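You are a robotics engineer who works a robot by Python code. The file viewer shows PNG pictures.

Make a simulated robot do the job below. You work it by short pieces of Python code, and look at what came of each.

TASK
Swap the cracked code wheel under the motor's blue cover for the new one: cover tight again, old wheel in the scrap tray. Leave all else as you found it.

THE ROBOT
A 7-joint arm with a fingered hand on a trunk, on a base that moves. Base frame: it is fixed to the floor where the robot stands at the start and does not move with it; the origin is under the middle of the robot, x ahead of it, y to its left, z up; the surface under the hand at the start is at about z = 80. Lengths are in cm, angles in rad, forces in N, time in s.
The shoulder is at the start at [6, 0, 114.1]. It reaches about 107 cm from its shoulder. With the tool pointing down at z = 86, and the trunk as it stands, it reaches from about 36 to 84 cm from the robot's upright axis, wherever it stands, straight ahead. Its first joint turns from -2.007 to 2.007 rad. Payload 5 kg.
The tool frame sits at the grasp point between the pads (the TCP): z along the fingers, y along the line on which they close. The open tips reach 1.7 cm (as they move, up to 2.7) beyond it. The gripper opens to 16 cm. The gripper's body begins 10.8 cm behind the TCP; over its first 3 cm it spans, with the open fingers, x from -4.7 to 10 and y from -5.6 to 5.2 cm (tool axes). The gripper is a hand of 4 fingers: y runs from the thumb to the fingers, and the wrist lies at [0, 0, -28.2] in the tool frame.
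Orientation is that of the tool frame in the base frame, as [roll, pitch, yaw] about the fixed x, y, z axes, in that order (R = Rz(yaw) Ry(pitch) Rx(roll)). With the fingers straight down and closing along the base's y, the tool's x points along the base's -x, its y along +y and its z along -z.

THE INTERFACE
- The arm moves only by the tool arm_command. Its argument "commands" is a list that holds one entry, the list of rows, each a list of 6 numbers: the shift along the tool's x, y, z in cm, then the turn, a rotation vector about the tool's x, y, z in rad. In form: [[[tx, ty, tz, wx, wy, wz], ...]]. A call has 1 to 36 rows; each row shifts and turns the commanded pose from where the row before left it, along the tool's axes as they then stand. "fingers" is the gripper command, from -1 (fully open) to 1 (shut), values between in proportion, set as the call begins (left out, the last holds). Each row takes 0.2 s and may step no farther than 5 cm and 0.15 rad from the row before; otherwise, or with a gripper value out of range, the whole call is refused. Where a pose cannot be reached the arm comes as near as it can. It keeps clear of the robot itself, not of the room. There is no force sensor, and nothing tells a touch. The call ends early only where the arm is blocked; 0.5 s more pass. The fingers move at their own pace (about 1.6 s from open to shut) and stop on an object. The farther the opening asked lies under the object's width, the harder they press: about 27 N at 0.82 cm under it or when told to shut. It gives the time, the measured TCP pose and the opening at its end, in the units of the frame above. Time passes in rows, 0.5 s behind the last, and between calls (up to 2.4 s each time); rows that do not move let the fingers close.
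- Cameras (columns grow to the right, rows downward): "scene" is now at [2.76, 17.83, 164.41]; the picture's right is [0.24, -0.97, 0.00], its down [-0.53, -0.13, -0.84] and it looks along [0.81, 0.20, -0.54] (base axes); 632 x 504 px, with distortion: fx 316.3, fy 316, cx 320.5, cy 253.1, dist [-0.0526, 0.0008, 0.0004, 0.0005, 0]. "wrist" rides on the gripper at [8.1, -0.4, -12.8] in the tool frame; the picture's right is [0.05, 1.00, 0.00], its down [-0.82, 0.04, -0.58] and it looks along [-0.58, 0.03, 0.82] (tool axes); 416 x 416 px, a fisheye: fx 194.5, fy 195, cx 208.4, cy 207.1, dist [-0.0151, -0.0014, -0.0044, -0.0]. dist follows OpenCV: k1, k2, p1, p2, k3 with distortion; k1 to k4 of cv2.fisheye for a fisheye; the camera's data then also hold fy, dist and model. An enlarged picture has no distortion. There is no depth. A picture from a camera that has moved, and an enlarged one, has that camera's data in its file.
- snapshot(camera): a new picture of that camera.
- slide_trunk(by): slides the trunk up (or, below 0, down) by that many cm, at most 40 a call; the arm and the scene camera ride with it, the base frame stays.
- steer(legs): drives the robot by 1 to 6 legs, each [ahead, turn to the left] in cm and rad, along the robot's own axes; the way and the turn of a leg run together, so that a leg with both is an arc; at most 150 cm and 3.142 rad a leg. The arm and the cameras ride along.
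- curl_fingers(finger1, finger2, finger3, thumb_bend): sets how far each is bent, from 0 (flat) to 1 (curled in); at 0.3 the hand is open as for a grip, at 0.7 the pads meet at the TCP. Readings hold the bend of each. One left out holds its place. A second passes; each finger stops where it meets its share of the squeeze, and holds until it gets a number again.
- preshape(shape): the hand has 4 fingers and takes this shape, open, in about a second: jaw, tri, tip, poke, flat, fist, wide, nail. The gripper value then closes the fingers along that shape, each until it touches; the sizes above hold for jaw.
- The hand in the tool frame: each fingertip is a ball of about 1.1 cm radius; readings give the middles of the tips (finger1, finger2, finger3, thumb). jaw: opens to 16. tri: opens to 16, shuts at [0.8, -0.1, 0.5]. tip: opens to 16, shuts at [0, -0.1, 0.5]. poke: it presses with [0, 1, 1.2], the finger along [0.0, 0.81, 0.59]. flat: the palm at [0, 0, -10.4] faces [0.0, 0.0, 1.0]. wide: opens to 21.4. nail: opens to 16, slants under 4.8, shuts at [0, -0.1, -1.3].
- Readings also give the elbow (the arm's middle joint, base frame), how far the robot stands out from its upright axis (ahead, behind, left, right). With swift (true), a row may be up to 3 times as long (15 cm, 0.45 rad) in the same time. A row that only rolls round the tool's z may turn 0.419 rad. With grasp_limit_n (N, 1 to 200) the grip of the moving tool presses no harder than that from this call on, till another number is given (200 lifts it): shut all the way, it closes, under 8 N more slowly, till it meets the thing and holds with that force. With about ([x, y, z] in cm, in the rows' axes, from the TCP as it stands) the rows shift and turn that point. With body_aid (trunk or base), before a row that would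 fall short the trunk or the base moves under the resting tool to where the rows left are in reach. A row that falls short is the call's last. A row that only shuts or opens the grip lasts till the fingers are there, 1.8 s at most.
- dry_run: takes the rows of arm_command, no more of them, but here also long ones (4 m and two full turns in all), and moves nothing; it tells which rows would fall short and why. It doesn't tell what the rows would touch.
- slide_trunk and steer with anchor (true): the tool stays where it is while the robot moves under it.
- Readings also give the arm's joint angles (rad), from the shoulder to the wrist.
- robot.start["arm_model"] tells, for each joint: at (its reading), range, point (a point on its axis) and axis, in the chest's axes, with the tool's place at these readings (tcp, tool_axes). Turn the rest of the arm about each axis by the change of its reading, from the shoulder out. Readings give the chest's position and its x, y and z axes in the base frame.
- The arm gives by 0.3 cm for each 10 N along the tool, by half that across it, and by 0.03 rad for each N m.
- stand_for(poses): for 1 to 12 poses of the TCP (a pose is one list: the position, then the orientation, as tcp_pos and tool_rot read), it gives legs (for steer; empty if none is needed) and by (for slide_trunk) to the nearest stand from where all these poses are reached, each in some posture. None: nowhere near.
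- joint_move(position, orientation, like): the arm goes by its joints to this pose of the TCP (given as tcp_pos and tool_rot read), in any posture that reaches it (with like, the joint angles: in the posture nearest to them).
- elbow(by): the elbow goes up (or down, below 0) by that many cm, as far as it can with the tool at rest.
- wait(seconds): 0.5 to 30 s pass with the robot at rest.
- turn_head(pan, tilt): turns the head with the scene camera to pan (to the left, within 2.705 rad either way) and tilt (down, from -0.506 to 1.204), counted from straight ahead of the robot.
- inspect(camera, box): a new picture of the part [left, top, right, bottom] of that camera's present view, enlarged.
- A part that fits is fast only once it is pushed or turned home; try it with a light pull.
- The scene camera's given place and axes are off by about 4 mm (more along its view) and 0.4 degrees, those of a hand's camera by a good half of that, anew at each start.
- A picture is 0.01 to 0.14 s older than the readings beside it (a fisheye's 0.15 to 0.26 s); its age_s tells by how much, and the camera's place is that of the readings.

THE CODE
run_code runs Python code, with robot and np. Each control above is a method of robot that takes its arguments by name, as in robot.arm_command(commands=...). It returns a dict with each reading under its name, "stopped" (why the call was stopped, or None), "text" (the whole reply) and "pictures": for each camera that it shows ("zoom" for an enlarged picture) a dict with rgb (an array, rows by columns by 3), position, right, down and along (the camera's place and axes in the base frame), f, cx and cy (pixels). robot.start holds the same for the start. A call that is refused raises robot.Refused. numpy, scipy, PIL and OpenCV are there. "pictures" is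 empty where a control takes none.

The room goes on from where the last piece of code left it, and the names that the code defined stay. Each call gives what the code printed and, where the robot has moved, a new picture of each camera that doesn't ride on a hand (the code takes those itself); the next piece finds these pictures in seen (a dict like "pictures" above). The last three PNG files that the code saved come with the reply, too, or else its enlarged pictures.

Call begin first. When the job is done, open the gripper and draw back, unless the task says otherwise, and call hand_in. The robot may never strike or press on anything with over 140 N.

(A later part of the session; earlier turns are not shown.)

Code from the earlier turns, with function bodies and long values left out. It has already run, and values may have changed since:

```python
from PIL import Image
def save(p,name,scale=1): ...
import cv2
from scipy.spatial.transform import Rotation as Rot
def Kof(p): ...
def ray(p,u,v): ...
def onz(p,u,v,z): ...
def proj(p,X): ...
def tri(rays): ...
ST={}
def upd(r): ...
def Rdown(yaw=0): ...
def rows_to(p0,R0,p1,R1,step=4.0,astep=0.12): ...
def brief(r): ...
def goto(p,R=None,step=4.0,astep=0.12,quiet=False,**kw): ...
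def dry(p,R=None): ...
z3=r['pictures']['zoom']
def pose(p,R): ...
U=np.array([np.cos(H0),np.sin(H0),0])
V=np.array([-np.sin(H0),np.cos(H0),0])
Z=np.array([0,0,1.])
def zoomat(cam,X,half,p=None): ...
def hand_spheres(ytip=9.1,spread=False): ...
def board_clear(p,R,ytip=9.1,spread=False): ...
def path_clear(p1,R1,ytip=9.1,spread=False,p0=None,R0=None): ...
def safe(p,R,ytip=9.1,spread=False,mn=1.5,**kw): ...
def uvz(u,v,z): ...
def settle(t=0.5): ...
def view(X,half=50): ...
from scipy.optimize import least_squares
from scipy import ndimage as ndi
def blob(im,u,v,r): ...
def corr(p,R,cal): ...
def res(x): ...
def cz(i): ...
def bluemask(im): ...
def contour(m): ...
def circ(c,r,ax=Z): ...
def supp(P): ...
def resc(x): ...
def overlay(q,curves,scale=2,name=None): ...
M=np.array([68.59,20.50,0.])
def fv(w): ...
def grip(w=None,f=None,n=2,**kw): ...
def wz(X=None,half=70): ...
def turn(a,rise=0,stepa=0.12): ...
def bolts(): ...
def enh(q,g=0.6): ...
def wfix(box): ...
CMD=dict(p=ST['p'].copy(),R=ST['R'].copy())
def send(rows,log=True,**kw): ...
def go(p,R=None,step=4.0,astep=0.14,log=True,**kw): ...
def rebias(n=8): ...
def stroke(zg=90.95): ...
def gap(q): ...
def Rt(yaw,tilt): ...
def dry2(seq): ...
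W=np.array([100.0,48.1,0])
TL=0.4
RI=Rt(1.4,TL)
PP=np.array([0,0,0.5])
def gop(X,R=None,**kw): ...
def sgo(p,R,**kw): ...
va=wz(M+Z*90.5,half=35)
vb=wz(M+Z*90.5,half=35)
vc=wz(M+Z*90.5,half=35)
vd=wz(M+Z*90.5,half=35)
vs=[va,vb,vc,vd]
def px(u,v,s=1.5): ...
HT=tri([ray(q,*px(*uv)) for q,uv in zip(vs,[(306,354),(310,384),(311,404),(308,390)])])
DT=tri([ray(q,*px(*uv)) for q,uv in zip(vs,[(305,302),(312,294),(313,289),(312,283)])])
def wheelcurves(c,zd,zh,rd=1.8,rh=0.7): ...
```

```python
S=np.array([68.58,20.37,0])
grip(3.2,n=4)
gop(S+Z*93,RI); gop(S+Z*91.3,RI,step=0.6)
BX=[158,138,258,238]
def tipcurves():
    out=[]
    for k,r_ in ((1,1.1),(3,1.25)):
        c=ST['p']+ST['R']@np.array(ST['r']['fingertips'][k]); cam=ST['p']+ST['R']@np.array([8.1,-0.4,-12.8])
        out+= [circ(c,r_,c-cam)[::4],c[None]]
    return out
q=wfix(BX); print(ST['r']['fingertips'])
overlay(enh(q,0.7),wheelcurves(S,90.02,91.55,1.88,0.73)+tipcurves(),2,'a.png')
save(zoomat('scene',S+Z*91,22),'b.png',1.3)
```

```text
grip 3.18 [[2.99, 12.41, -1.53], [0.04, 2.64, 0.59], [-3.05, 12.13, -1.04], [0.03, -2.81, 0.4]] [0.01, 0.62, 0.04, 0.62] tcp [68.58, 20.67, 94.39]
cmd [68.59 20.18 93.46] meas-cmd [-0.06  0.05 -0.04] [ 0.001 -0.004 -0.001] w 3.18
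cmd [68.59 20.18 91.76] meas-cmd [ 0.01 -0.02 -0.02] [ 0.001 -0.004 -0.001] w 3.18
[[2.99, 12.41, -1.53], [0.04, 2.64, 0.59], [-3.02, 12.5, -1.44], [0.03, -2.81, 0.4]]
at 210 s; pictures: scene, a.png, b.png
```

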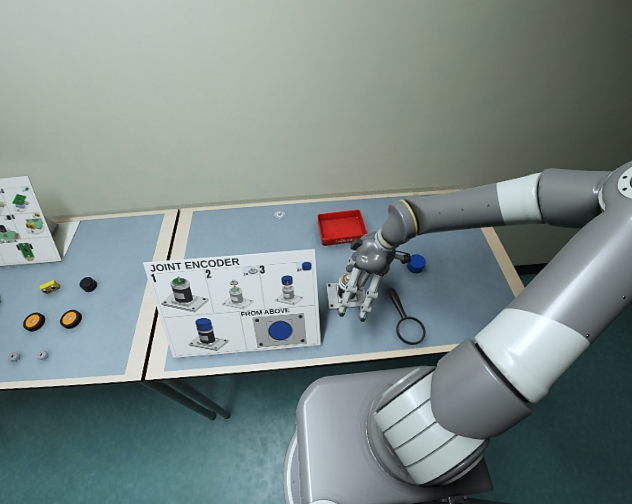

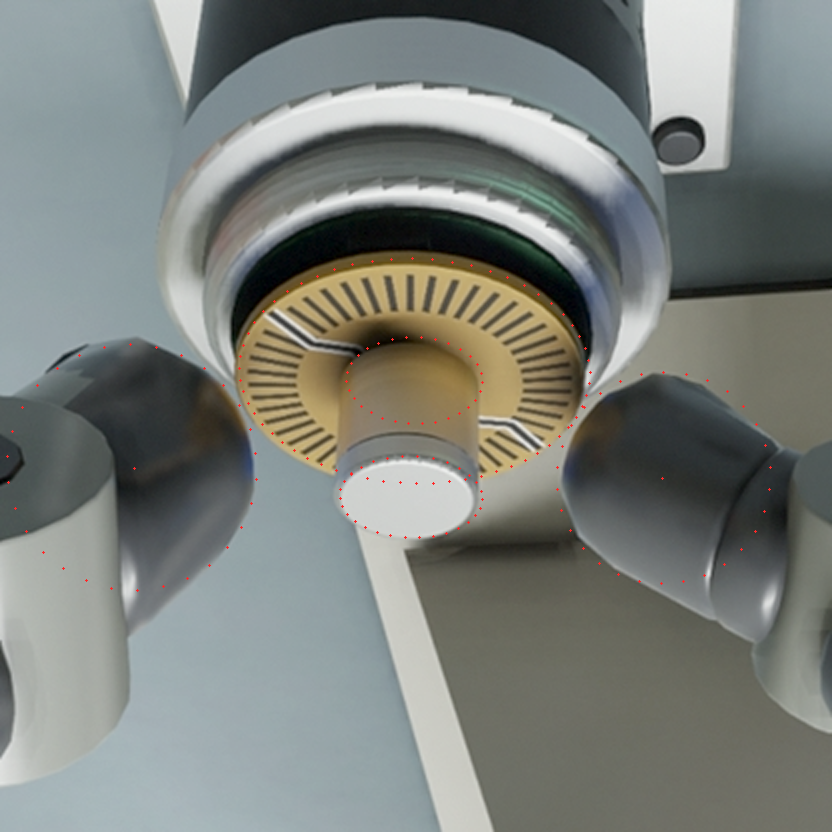

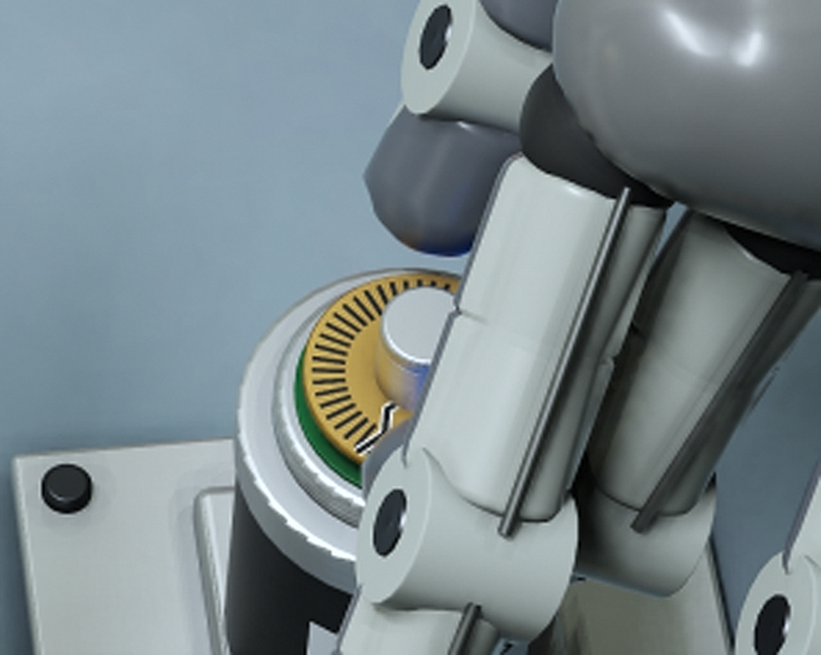

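```python
gop(S+Z*91.22,RI)
q_open_old=wfix(BX)
grip(f=1,n=1,grasp_limit_n=22)
q1=wfix(BX); print(ST['r']['fingertips'],ST['r']['gripper_width'],ST['p']); q_seat_old=q1; P_seat=ST['p'].copy(); C_seat=CMD['p'].copy()
gop(S+Z*91.7,RI,step=0.15,log=False)
q2=wfix(BX); print(ST['r']['fingertips'],ST['r']['gripper_width'],ST['p'])
Image.fromarray(np.hstack([overlay(enh(k,0.7),wheelcurves(S,90.02,91.55,1.88,0.73),1.8) for k in (q1,q2)])).save('a.png')
```

```text
cmd [68.59 20.18 91.68] meas-cmd [ 0.03 -0.02  0.07] [ 0.001 -0.004 -0.001] w 3.18
grip 1.55 [[2.95, 10.89, -0.31], [0.08, 1.8, 0.57], [-3.02, 10.78, -0.33], [0.07, -1.77, 0.26]] [0.15, 0.66, 0.15, 0.67] tcp [68.57, 20.17, 91.71]
[[3.02, 9.89, 0.3], [0.08, 1.8, 0.57], [-3.03, 9.94, 0.34], [0.07, -1.77, 0.26]] 1.55 [68.57 20.17 91.71]
cmd [68.59 20.18 92.16] meas-cmd [0.12 0.01 0.12] [ 0.001 -0.005 -0.004] w 1.4
[[3.03, 9.78, 0.22], [0.03, 1.55, 0.49], [-3.0, 9.86, 0.27], [0.01, -1.7, 0.21]] 1.4 [68.71 20.19 92.28]
at 215 s; pictures: scene, a.png
```

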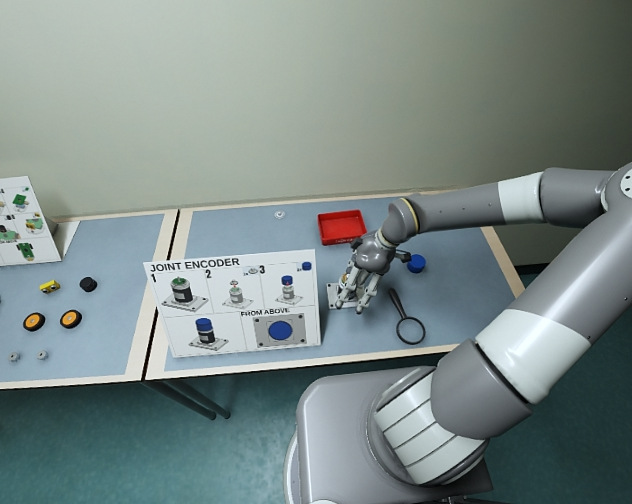

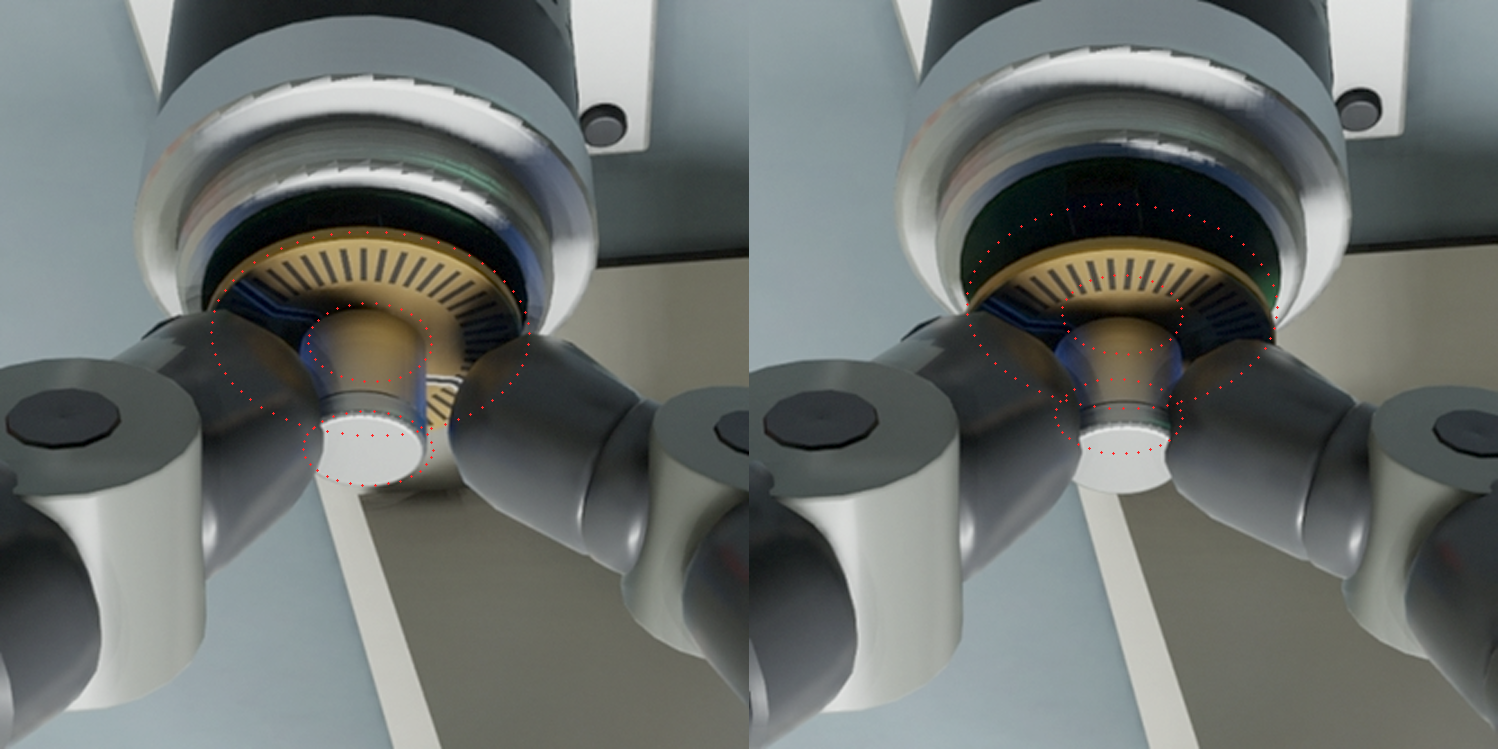

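```python
ims=[]
for z in (92.3,93.0,94.2):
    gop(S+Z*z,RI,step=0.3); ims.append(wfix(BX)); print(ST['r']['fingertips'])
lift_old=ims
Image.fromarray(np.hstack([overlay(enh(k,0.6),[],1.4) for k in ims])).save('a.png')
```

```text
cmd [68.59 20.18 92.76] meas-cmd [-0.13  0.03  0.05] [ 0.001 -0.004 -0.003] w 1.4
[[3.03, 9.78, 0.22], [0.03, 1.55, 0.49], [-3.0, 9.86, 0.27], [0.01, -1.7, 0.21]]
cmd [68.59 20.18 93.46] meas-cmd [0.09 0.11 0.03] [ 0.001 -0.004 -0.003] w 1.31
[[3.0, 9.49, 0.47], [0.03, 1.55, 0.49], [-3.0, 9.86, 0.27], [-0.01, -1.59, 0.33]]
cmd [68.59 20.18 94.66] meas-cmd [-0.07 -0.02  0.03] [ 0.001 -0.004 -0.003] w 1.31
[[3.0, 9.49, 0.47], [0.03, 1.55, 0.49], [-3.0, 9.86, 0.27], [-0.01, -1.59, 0.33]]
at 220 s; pictures: scene, a.png
```

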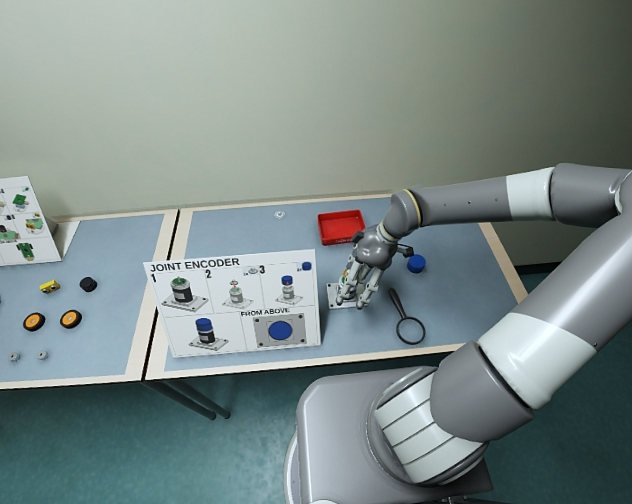

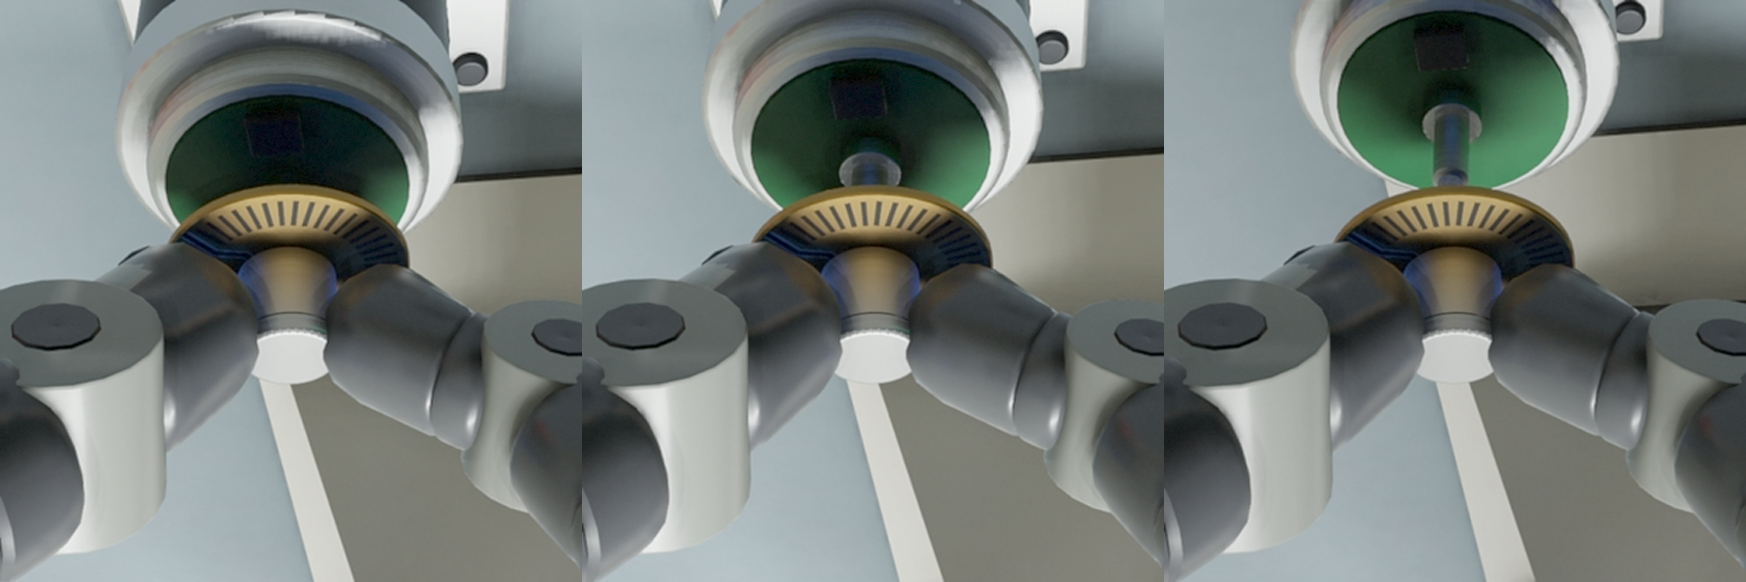

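```python
gop(S+Z*96.5,RI,step=1); sh1=wz(S+Z*90.3,half=35)
gop(S+Z*97-V*6+U*3,RI); sh2=wz(S+Z*90.3,half=35)
gop(uvz(84,-6,99),Rt(0.7,0.2)); gop(uvz(93,-3,97),Rt(0,0.0))
qt=wz(np.array([95,23,82.]),half=85)
zt=zoomat('scene',[95,23,82],40)
Image.fromarray(np.hstack([overlay(enh(k,0.7),[],1.5) for k in (sh1,sh2)])).save('a.png')
save(enh(qt,0.7),'b.png',2); save(zt,'c.png',1.5)
```

```text
cmd [68.59 20.18 96.96] meas-cmd [-0.05 -0.07  0.04] [ 0.    -0.002  0.001] w 1.31
cmd [72.87 15.01 97.46] meas-cmd [ 0.05 -0.08  0.03] [ 0.004 -0.003  0.002] w 1.32
cmd [83.12 13.06 99.49] meas-cmd [-0.   -0.07 -0.01] [ 0.002 -0.004 -0.003] w 1.24
cmd [91.27 18.1  97.5 ] meas-cmd [-0.2  -0.1   0.11] [-0.001 -0.005 -0.006] w 1.24
at 227 s; pictures: scene, a.png, b.png, c.png
```

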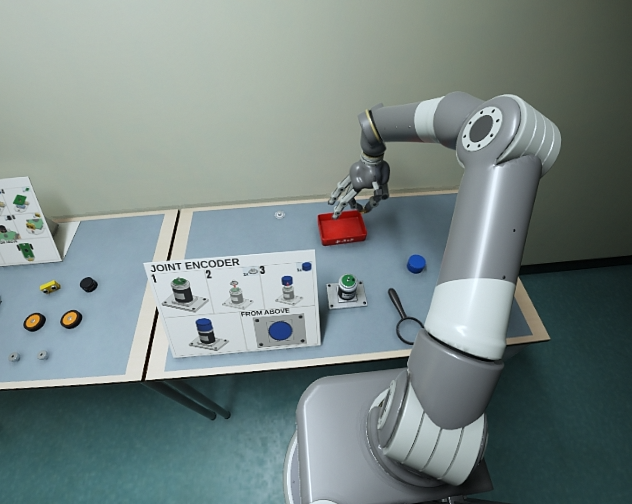

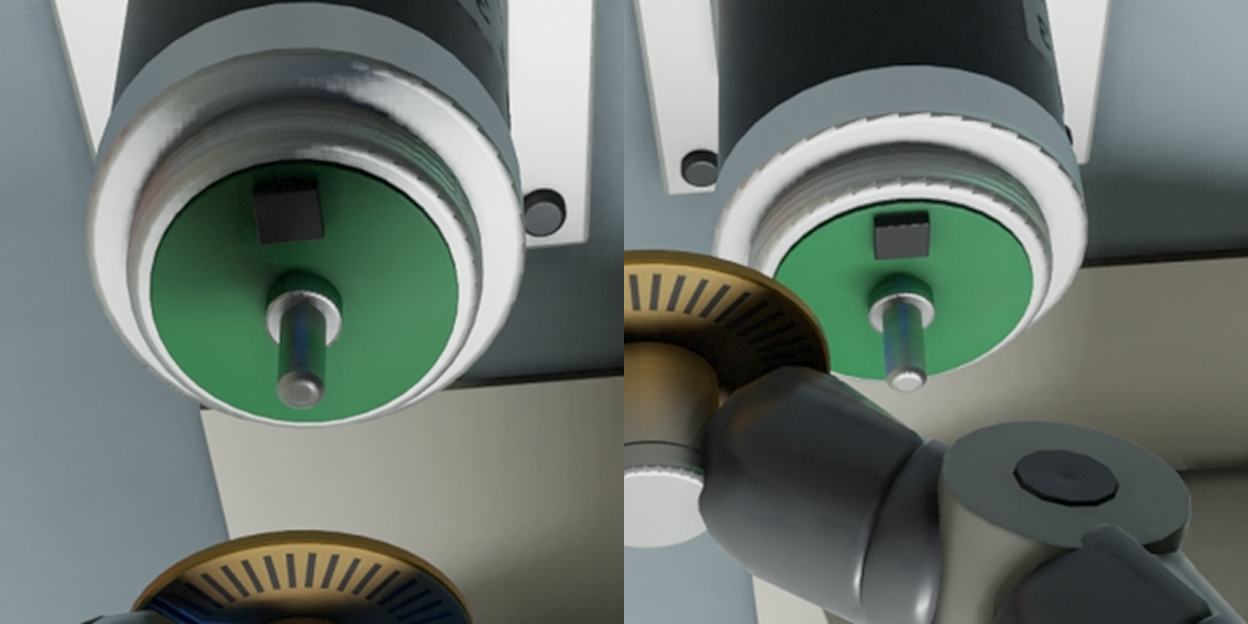

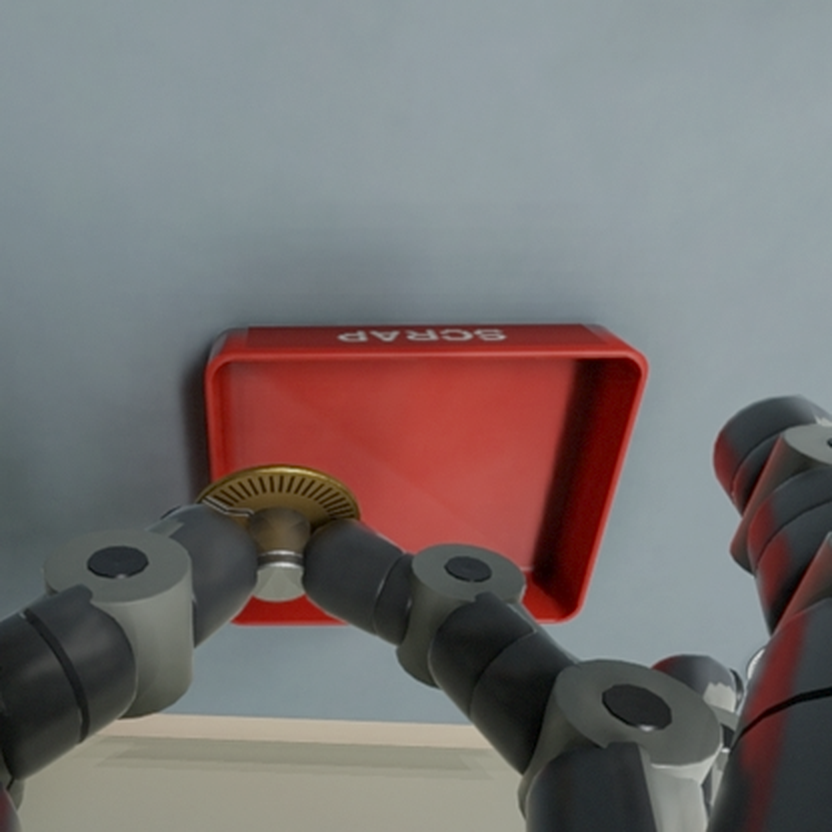

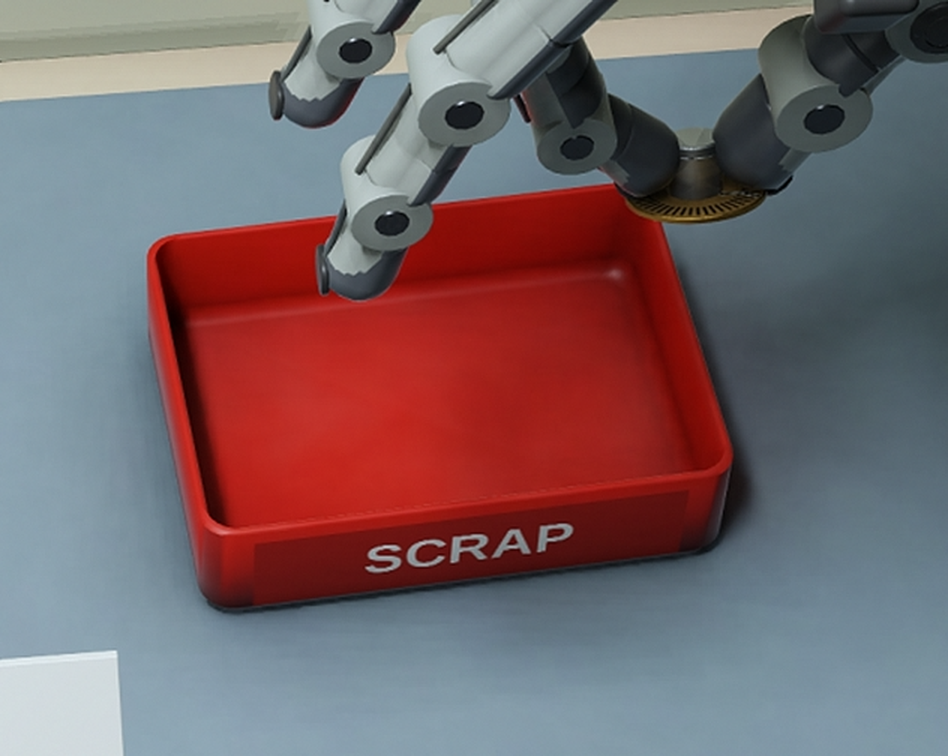

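```python
for n,a,b,c in [('FL',(642,357),(208,528),(406,282)),('FR',(211,364),(727,467),(631,272)),('BL',(578,618),(153,243),(392,170))]:
    X,e=tri([ray(qt,*px(*a,2)),ray(zt,*px(*b)),ray(z3,*px(*c))]); print(n,X,round(X@U,2),round(X@V,2),np.round(e,2))
for n,a,b in [('tip',(301,391),(906-624,381)),('collar',(304,318),(902-624,313))]:
    print(n,tri([ray(sh1,*px(*a)),ray(sh2,*px(*b))]))
    o,d=ray(sh1,*px(*a)); print(tri([(o,d),(S,Z)]))
print(robot.curl_fingers.__doc__)
```

```text
FL [87.103 30.219 83.359] 91.68 9.75 [0.21 0.11 0.21]
FR [91.7   15.275 83.161] 92.78 -5.85 [0.22 0.11 0.12]
BL [97.546 33.227 84.156] 102.53 10.32 [0.3  0.14 0.16]
tip (array([68.633, 20.537, 91.076]), [0.014674514056892839, 0.014674514056876501])
(array([68.607, 20.372, 91.244]), [0.027073853903942326, 0.027073853903962768])
collar (array([68.63 , 20.463, 89.809]), [0.016278957645002312, 0.016278957644999616])
(array([68.603, 20.372, 89.901]), [0.022607226422610094, 0.02260722642260005])
None
at 227 s; pictures: none, as the robot has not moved
```

```python
RT=Rot.from_rotvec(U*0.18).as_matrix()@Rt(0,0.4)
T=uvz(97.7,3.6,0)
gop(T+Z*90,RT); gop(T+Z*85,RT,step=1.5); gop(T+Z*83,RT,step=0.7)
save(zoomat('scene',T+Z*82+V*2,40),'a.png',1.5)
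save(enh(wz(half=110),0.7),'b.png',2); print(ST['r']['fingertips'], ST['r']['elbow'])
```

```text
cmd [94.19 25.47 90.45] meas-cmd [ 0.13 -0.07 -0.01] [-0.003  0.006 -0.002] w 1.21
cmd [94.19 25.47 85.45] meas-cmd [ 0.04 -0.02  0.05] [0.003 0.003 0.001] w 1.13
cmd [94.19 25.47 83.45] meas-cmd [ 0.04 -0.04 -0.01] [0.003 0.003 0.001] w 1.13
[[2.99, 9.35, 0.47], [-0.01, 1.6, 0.64], [-3.08, 9.54, 0.44], [-0.01, -1.59, 0.33]] [63.06, 3.95, 138.52]
at 231 s; pictures: scene, a.png, b.png
```

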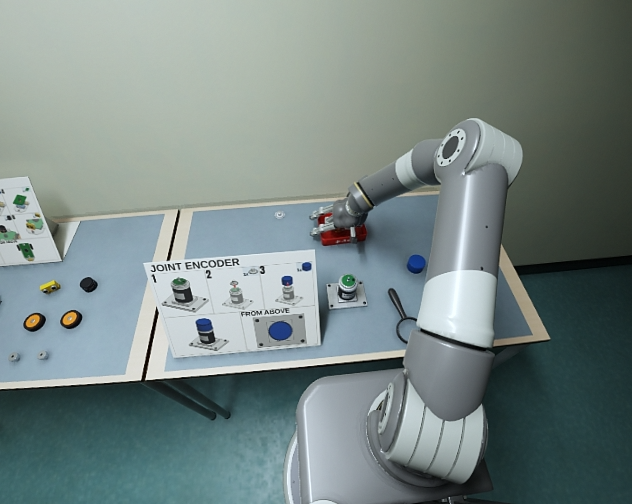

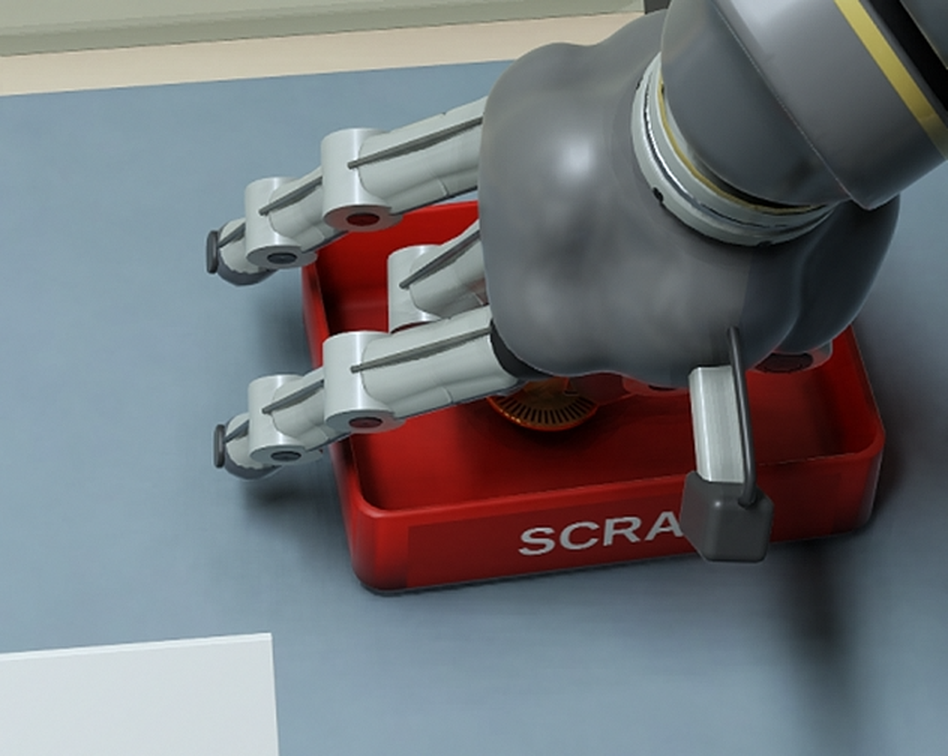

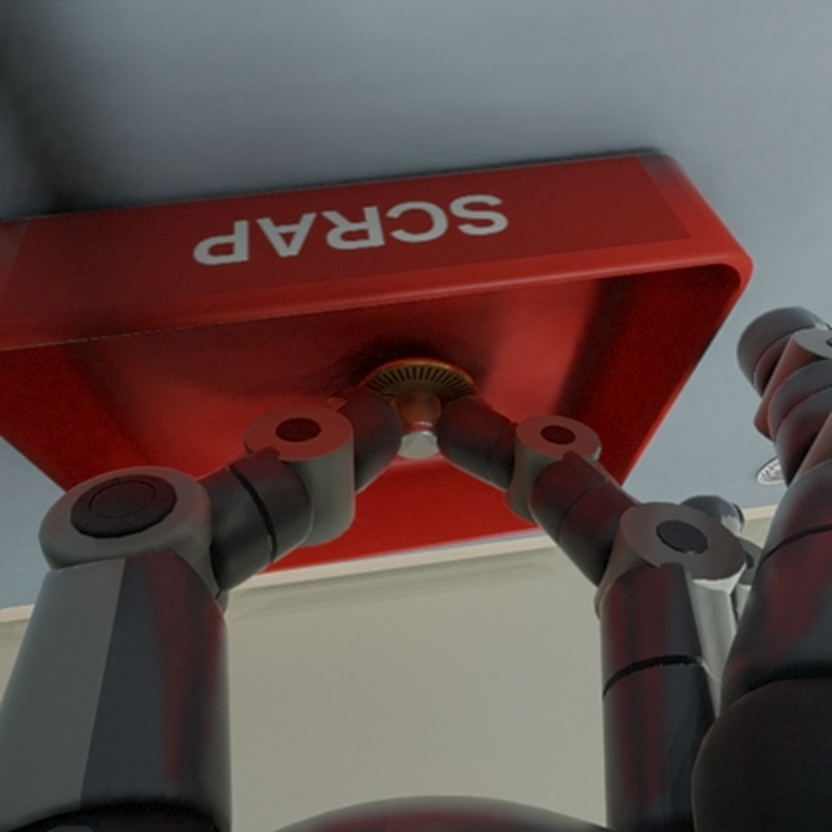

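```python
gop(T+Z*82.15,RT,step=0.3)
grip(f=1,n=5,grasp_limit_n=8); a=wfix(BX)
r=upd(robot.curl_fingers(finger1=0.0,finger3=0.0)); print(r['fingertips'],r['bend'],r['gripper_width']); b=wfix(BX)
grip(3.0,n=5); c=wfix(BX)
gop(T+Z*85,RT,step=0.8); gop(T+Z*93,Rt(0,0.4),step=2)
d=wz(T+Z*81,half=60)
Image.fromarray(np.hstack([overlay(enh(k,0.6),[],1.0) for k in (a,b,c,d)])).save('a.png')
```

```text
cmd [94.19 25.47 82.6 ] meas-cmd [-0.09  0.09  0.04] [0.002 0.003 0.   ] w 1.16
grip 1.26 [[3.01, 10.58, -0.07], [-0.03, 1.67, 0.62], [-3.0, 10.48, -0.1], [0.01, -1.64, 0.36]] [0.18, 0.67, 0.18, 0.67] tcp [94.09, 25.55, 82.67]
[[2.9, 11.69, -0.81], [-0.03, 1.67, 0.62], [-3.0, 11.74, -0.94], [0.01, -1.64, 0.36]] [0.09, 0.67, 0.09, 0.67] 12.28
grip 3.01 [[3.01, 12.53, -1.45], [0.02, 2.6, 0.55], [-3.01, 12.42, -1.49], [-0.07, -2.92, 0.33]] [0.01, 0.63, 0.02, 0.62] tcp [93.99, 25.55, 83.04]
cmd [94.19 25.47 85.45] meas-cmd [-0.12  0.06  0.02] [0.002 0.003 0.   ] w 2.97
cmd [94.17 25.55 93.46] meas-cmd [-0.06 -0.12  0.04] [ 0.     0.    -0.005] w 2.97
at 241 s; pictures: scene, a.png
```

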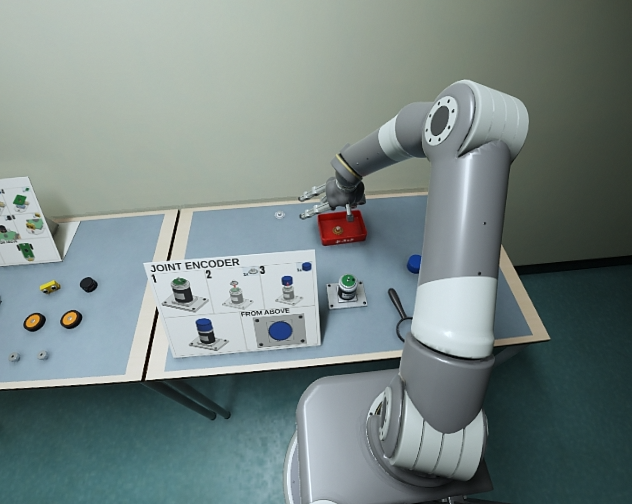

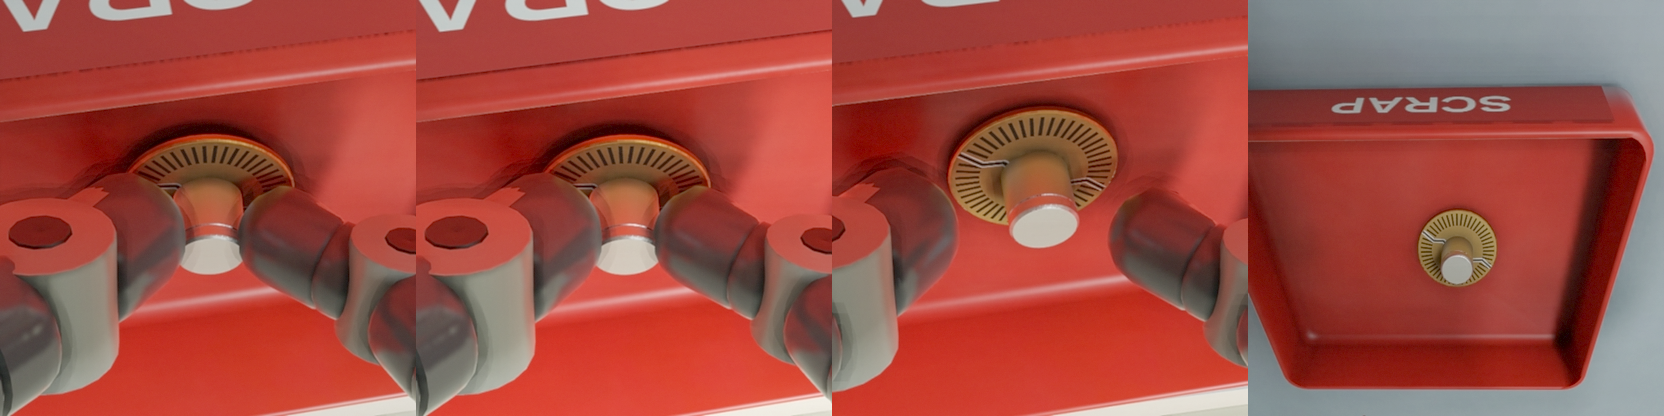

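```python
RW=Rt(0.1,0.3)
grip(4.5,n=3)
gop(uvz(101,12,96),RW); print(ST['r']['elbow'])
gop(W+Z*94-U*2,RW); print(ST['r']['elbow'],np.array(ST['r']['elbow'])@U,np.array(ST['r']['elbow'])@V)
settle(); wfull=robot.snapshot(camera='wrist')['pictures']['wrist']; save(enh(wfull,0.8),'b.png',2)
n1=wz(W+Z*81,half=35)
gop(W+Z*88-V*3-U*3,RW); n2=wz(W+Z*81,half=35)
gop(W+Z*88,RW); n3=wz(W+Z*81,half=35); brief(ST['r']); print(ST['r']['elbow'])
Image.fromarray(np.hstack([overlay(enh(k,0.9),[],1.5) for k in (n1,n2,n3)])).save('a.png')
```

```text
grip 4.35 [[3.01, 12.53, -1.45], [0.0, 3.32, 0.55], [-3.01, 12.42, -1.49], [-0.01, -3.45, 0.38]] [0.01, 0.59, 0.02, 0.59] tcp [94.09, 25.45, 93.51]
cmd [95.53 34.47 96.48] meas-cmd [-0.14  0.03  0.01] [-0.001  0.004  0.002] w 4.38
[60.81, 10.91, 143.22]
cmd [97.91 47.6  94.48] meas-cmd [-0.    0.21 -0.03] [-0.001  0.004 -0.   ] w 4.41
[62.39, 20.57, 135.42] 65.42480357809563 5.935661443142223
cmd [97.62 44.45 88.48] meas-cmd [0.1  0.01 0.15] [-0.001  0.004 -0.   ] w 4.41
cmd [99.86 48.05 88.48] meas-cmd [-0.03 -0.12  0.02] [-0.003  0.004  0.   ] w 4.41
t 249.1 stopped None tcp [99.85, 47.88, 88.53] rot [3.141, 0.298, -2.814] w 4.41 q [-0.077, 1.279, 0.527, 0.866, -0.99, 0.984, -1.323]
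[63.76, 21.95, 130.01]
at 249 s; pictures: scene, b.png, a.png
```

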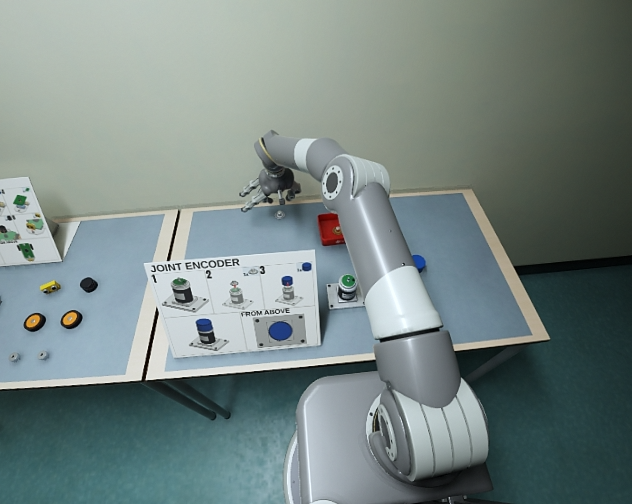

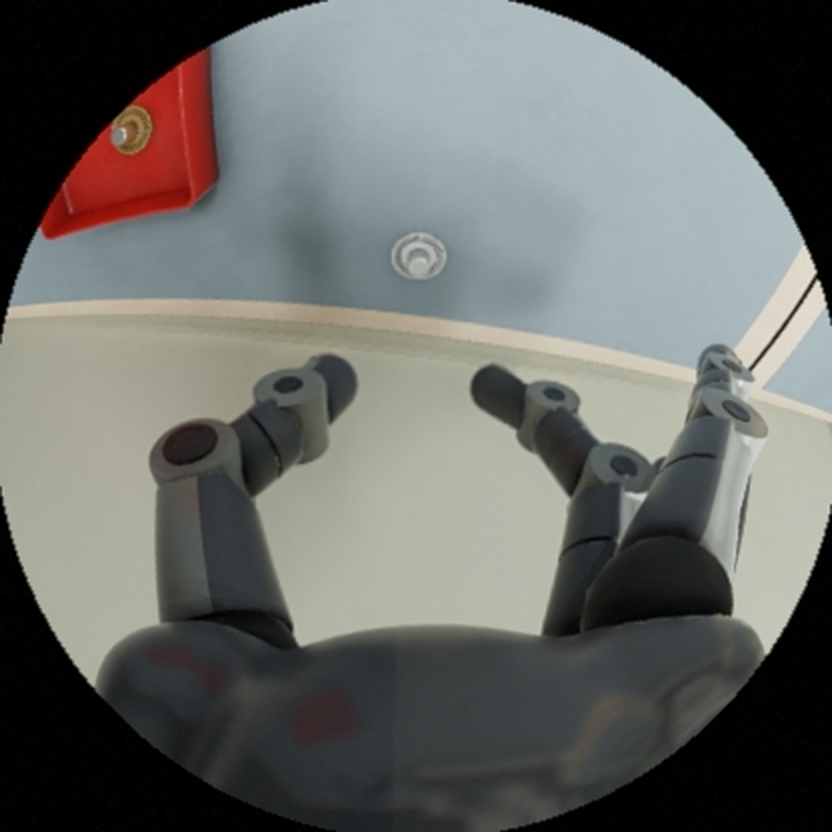

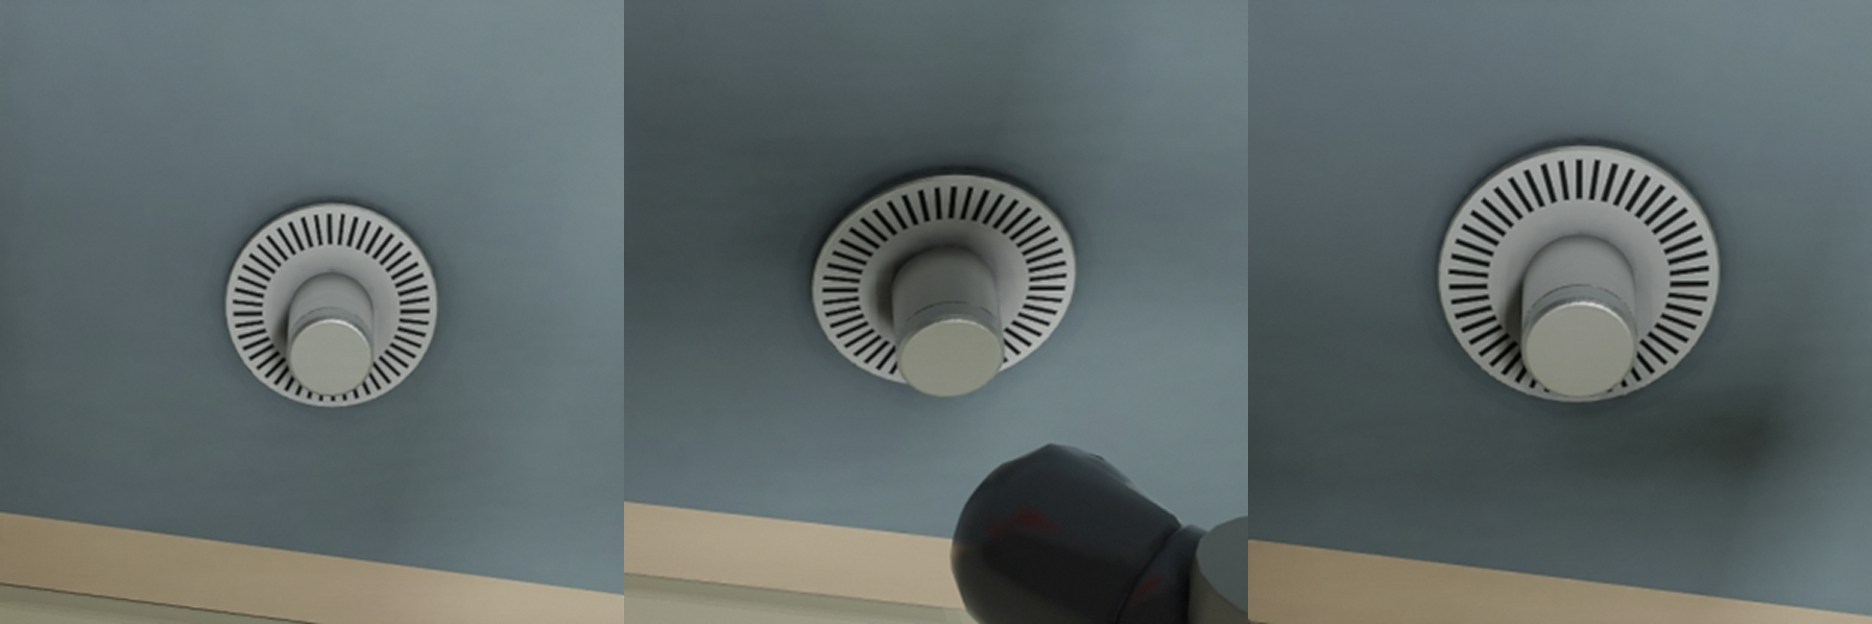

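```python
ns=[n1,n2,n3]
print(tri([ray(q,*px(*uv)) for q,uv in zip(ns,[(330,358),(950-624,357),(1578-1248,349)])]))
print(tri([ray(q,*px(*uv)) for q,uv in zip(ns,[(331,307),(944-624,283),(1579-1248,277)])]))
def slits(q,c,rmin=1.25,rmax=1.65,thr=0.72,ax=Z):
    g=q['rgb'].astype(float).mean(2); bg=cv2.morphologyEx(g,cv2.MORPH_CLOSE,np.ones((9,9)))
    m=g<thr*bg; l,n=ndi.label(m); out=[]
    for i in range(1,n+1):
        yy,xx=np.nonzero(l==i)
        if len(xx)<12: continue
        P=[]
        for u,v in zip(xx,yy):
            d=((u-q['cx'])/q['f'])*q['right']+((v-q['cy'])/q['f'])*q['down']+q['along']; o=q['position']
            P.append(o+d*((c-o)@ax)/(d@ax))
        P=np.array(P); rr=np.linalg.norm(P-c,axis=1); w=(1-g/bg)[yy,xx]
        if rmin<rr.mean()<rmax and 0.4<np.ptp(rr)<0.75 and np.sqrt(np.linalg.eigvalsh(np.cov(P.T))[1])<0.055:
            out.append(((xx*w).sum()/w.sum(),(yy*w).sum()/w.sum()))
    return np.array(out)
def fitring(q,c0,r=1.44,free_r=False,fixz=None,tilt=False,N=48,**kw):
    uv=slits(q,np.array(c0),**kw); P=np.array([onz(q,u,v,c0[2]) for u,v in uv])
    cx=least_squares(lambda x:np.hypot(P[:,0]-x[0],P[:,1]-x[1])-x[2],[c0[0],c0[1],1.44],loss='soft_l1',f_scale=0.02).x
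    a=np.arctan2(P[:,1]-cx[1],P[:,0]-cx[0]); ph=np.angle(np.exp(1j*N*a).mean())/N; k=np.round((a-ph)*N/2/np.pi)
    def f(x):
        rr=x[6] if free_r else r; z=x[2] if fixz is None else fixz
        L=np.stack([rr*np.cos(k*2*np.pi/N+x[3]),rr*np.sin(k*2*np.pi/N+x[3]),0*k],1)
        if tilt: L=Rot.from_rotvec([x[4],x[5],0]).apply(L)
        return (proj(q,L+[x[0],x[1],z])-uv).ravel()
    s=least_squares(f,[cx[0],cx[1],c0[2],ph,0,0,r],loss='soft_l1',f_scale=0.5)
    return s.x,len(uv),round(float(np.abs(s.fun).mean()),2),round(float(abs(np.exp(1j*N*a).mean())),2)
for q in vs+[q_open_old]: print(fitring(q,[68.58,20.37,90.03],free_r=True,fixz=90.05))
for q in ns: print(fitring(q,[99.75,48.0,80.25],free_r=True,fixz=80.2))
```

```text
(array([99.596, 48.373, 81.766]), [0.05546216766856657, 0.025322913513511902, 0.07815286809525783])
(array([99.473, 48.333, 80.335]), [0.05512850395213642, 0.02096419702303922, 0.07430603893869421])
(array([68.667, 20.369, 90.233, -0.038,  0.   ,  0.   ,  1.494]), 41, 0.28, 1.0)
(array([68.55 , 20.379, 90.085, -0.04 ,  0.   ,  0.   ,  1.487]), 36, 0.2, 0.99)
(array([68.558, 20.443, 90.223, -0.039,  0.   ,  0.   ,  1.49 ]), 37, 0.24, 0.99)
(array([68.56 , 20.36 , 90.028, -0.039,  0.   ,  0.   ,  1.486]), 37, 0.26, 1.0)
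(array([68.626, 20.43 , 90.196, -0.039, -0.   ,  0.   ,  1.486]), 33, 0.21, 0.98)
(array([99.678, 48.435, 80.187,  0.002, -0.   ,  0.   ,  1.495]), 10, 0.16, 0.99)
(array([99.679, 48.449, 80.484,  0.003, -0.   ,  0.   ,  1.498]), 10, 0.1, 0.99)
(array([99.606, 48.339, 79.752,  0.008,  0.   ,  0.   ,  1.495]), 8, 0.06, 0.99)
at 249 s; pictures: none, as the robot has not moved
```

```python
RS=1.49
for q in vs+[q_open_old]: print(fitring(q,[68.58,20.37,90.03],r=RS))
for q in ns: print(fitring(q,[99.62,48.4,80.25],r=RS))
W=np.array([99.6,48.38,0])
grip(3.0,n=3)
gop(W+Z*84.5,RW,step=1.5); print(ST['r']['elbow'])
gop(W+Z*82.6,RW,step=0.7); print(ST['r']['elbow'])
q=wfix(BX); x=fitring(q,[99.6,48.38,80.22],r=RS); print(x)
def intool(X): return ST['R'].T@(np.array(X)-ST['p'])
print('rel to PP',x[0][:3]-(ST['p']+ST['R']@PP))
overlay(enh(q,0.8),wheelcurves(x[0],x[0][2],x[0][2]+1.52,1.88,0.73)+tipcurves(),2,'a.png');
```

```text
(array([68.669, 20.348, 90.101, -0.038,  0.   ,  0.   ,  1.49 ]), 41, 0.28, 1.0)
(array([68.548, 20.408, 90.013, -0.04 ,  0.   ,  0.   ,  1.49 ]), 36, 0.2, 0.99)
(array([68.557, 20.449, 90.046, -0.039,  0.   ,  0.   ,  1.49 ]), 37, 0.24, 0.99)
(array([68.558, 20.39 , 90.019, -0.039,  0.   ,  0.   ,  1.49 ]), 37, 0.26, 1.0)
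(array([68.623, 20.466, 90.021, -0.039,  0.   ,  0.   ,  1.49 ]), 33, 0.21, 0.98)
(array([99.676, 48.436, 80.198,  0.003,  0.   ,  0.   ,  1.49 ]), 39, 0.12, 0.99)
(array([99.631, 48.419, 80.267,  0.002,  0.   ,  0.   ,  1.49 ]), 38, 0.09, 1.0)
(array([99.594, 48.332, 80.22 ,  0.006,  0.   ,  0.   ,  1.49 ]), 38, 0.15, 0.99)
grip 3.16 [[3.01, 12.53, -1.45], [-0.02, 2.68, 0.5], [-3.01, 12.42, -1.49], [-0.06, -2.81, 0.36]] [0.01, 0.63, 0.01, 0.62] tcp [99.85, 47.89, 88.53]
cmd [99.46 48.33 84.98] meas-cmd [0.1  0.03 0.04] [-0.     0.002 -0.   ] w 3.17
[64.01, 22.56, 127.97]
cmd [99.46 48.33 83.08] meas-cmd [0.04 0.07 0.15] [-0.     0.002 -0.   ] w 3.17
[64.0, 23.17, 126.48]
Traceback (most recent call last):
  File "code41", line 9, in <module>
    q=wfix(BX); x=fitring(q,[99.6,48.38,80.22],r=RS); print(x)
                  ~~~~~~~^^^^^^^^^^^^^^^^^^^^^^^^^^^
  File "code40", line 21, in fitring
    cx=least_squares(lambda x:np.hypot(P[:,0]-x[0],P[:,1]-x[1])-x[2],[c0[0],c0[1],1.44],loss='soft_l1',f_scale=0.02).x
       ~~~~~~~~~~~~~^^^^^^^^^^^^^^^^^^^^^^^^^^^^^^^^^^^^^^^^^^^^^^^^^^^^^^^^^^^^^^^^^^^^^^^^^^^^^^^^^^^^^^^^^^^^^^^^
  File "code40", line 21, in <lambda>
    cx=least_squares(lambda x:np.hypot(P[:,0]-x[0],P[:,1]-x[1])-x[2],[c0[0],c0[1],1.44],loss='soft_l1',f_scale=0.02).x
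                                       ~^^^^^
IndexError: too many indices for array: array is 1-dimensional, but 2 were indexed
at 253 s; pictures: scene, 399_zoom.png
```

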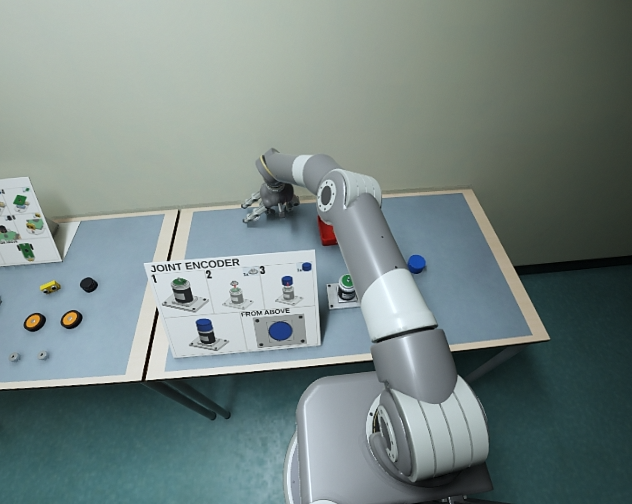

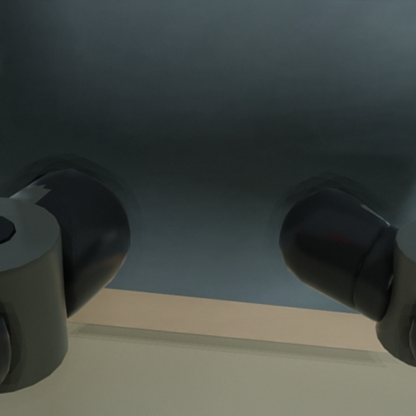

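```python
print(ST['r']['text'])
wf=robot.snapshot(camera='wrist')['pictures']['wrist']; save(enh(wf,0.7),'a.png',2)
save(zoomat('scene',W+Z*80,55),'b.png',1.5)
```

```text
t: 253.2
tcp_pos: [99.52, 48.37, 83.23]
tool_rot: [3.141, 0.298, -2.814]
gripper_width: 3.17
shape: tip
bend: [0.01, 0.62, 0.01, 0.62]
fingertips: [[3.01, 12.53, -1.45], [-0.02, 2.68, 0.5], [-3.01, 12.42, -1.49], [-0.06, -2.81, 0.36]]
joint angles: [-0.099, 1.37, 0.504, 0.826, -0.99, 0.918, -1.288]
elbow: [63.93, 22.85, 126.51]
trunk travel left (down, up): [-83.0, 16.0]
robot x, y, heading: [22.61, 7.05, 0.228]
stands out: [87.3, 30.2, 36.7, 34.5]
chest position: [22.33, 7.24, 122.27]
chest axes: [[0.9738, 0.2272, -0.0001], [-0.2272, 0.9738, -0.0001], [0.0001, 0.0001, 1.0]]
head pan, tilt: [-0.099, 0.949]
at 253 s; pictures: a.png, b.png
```

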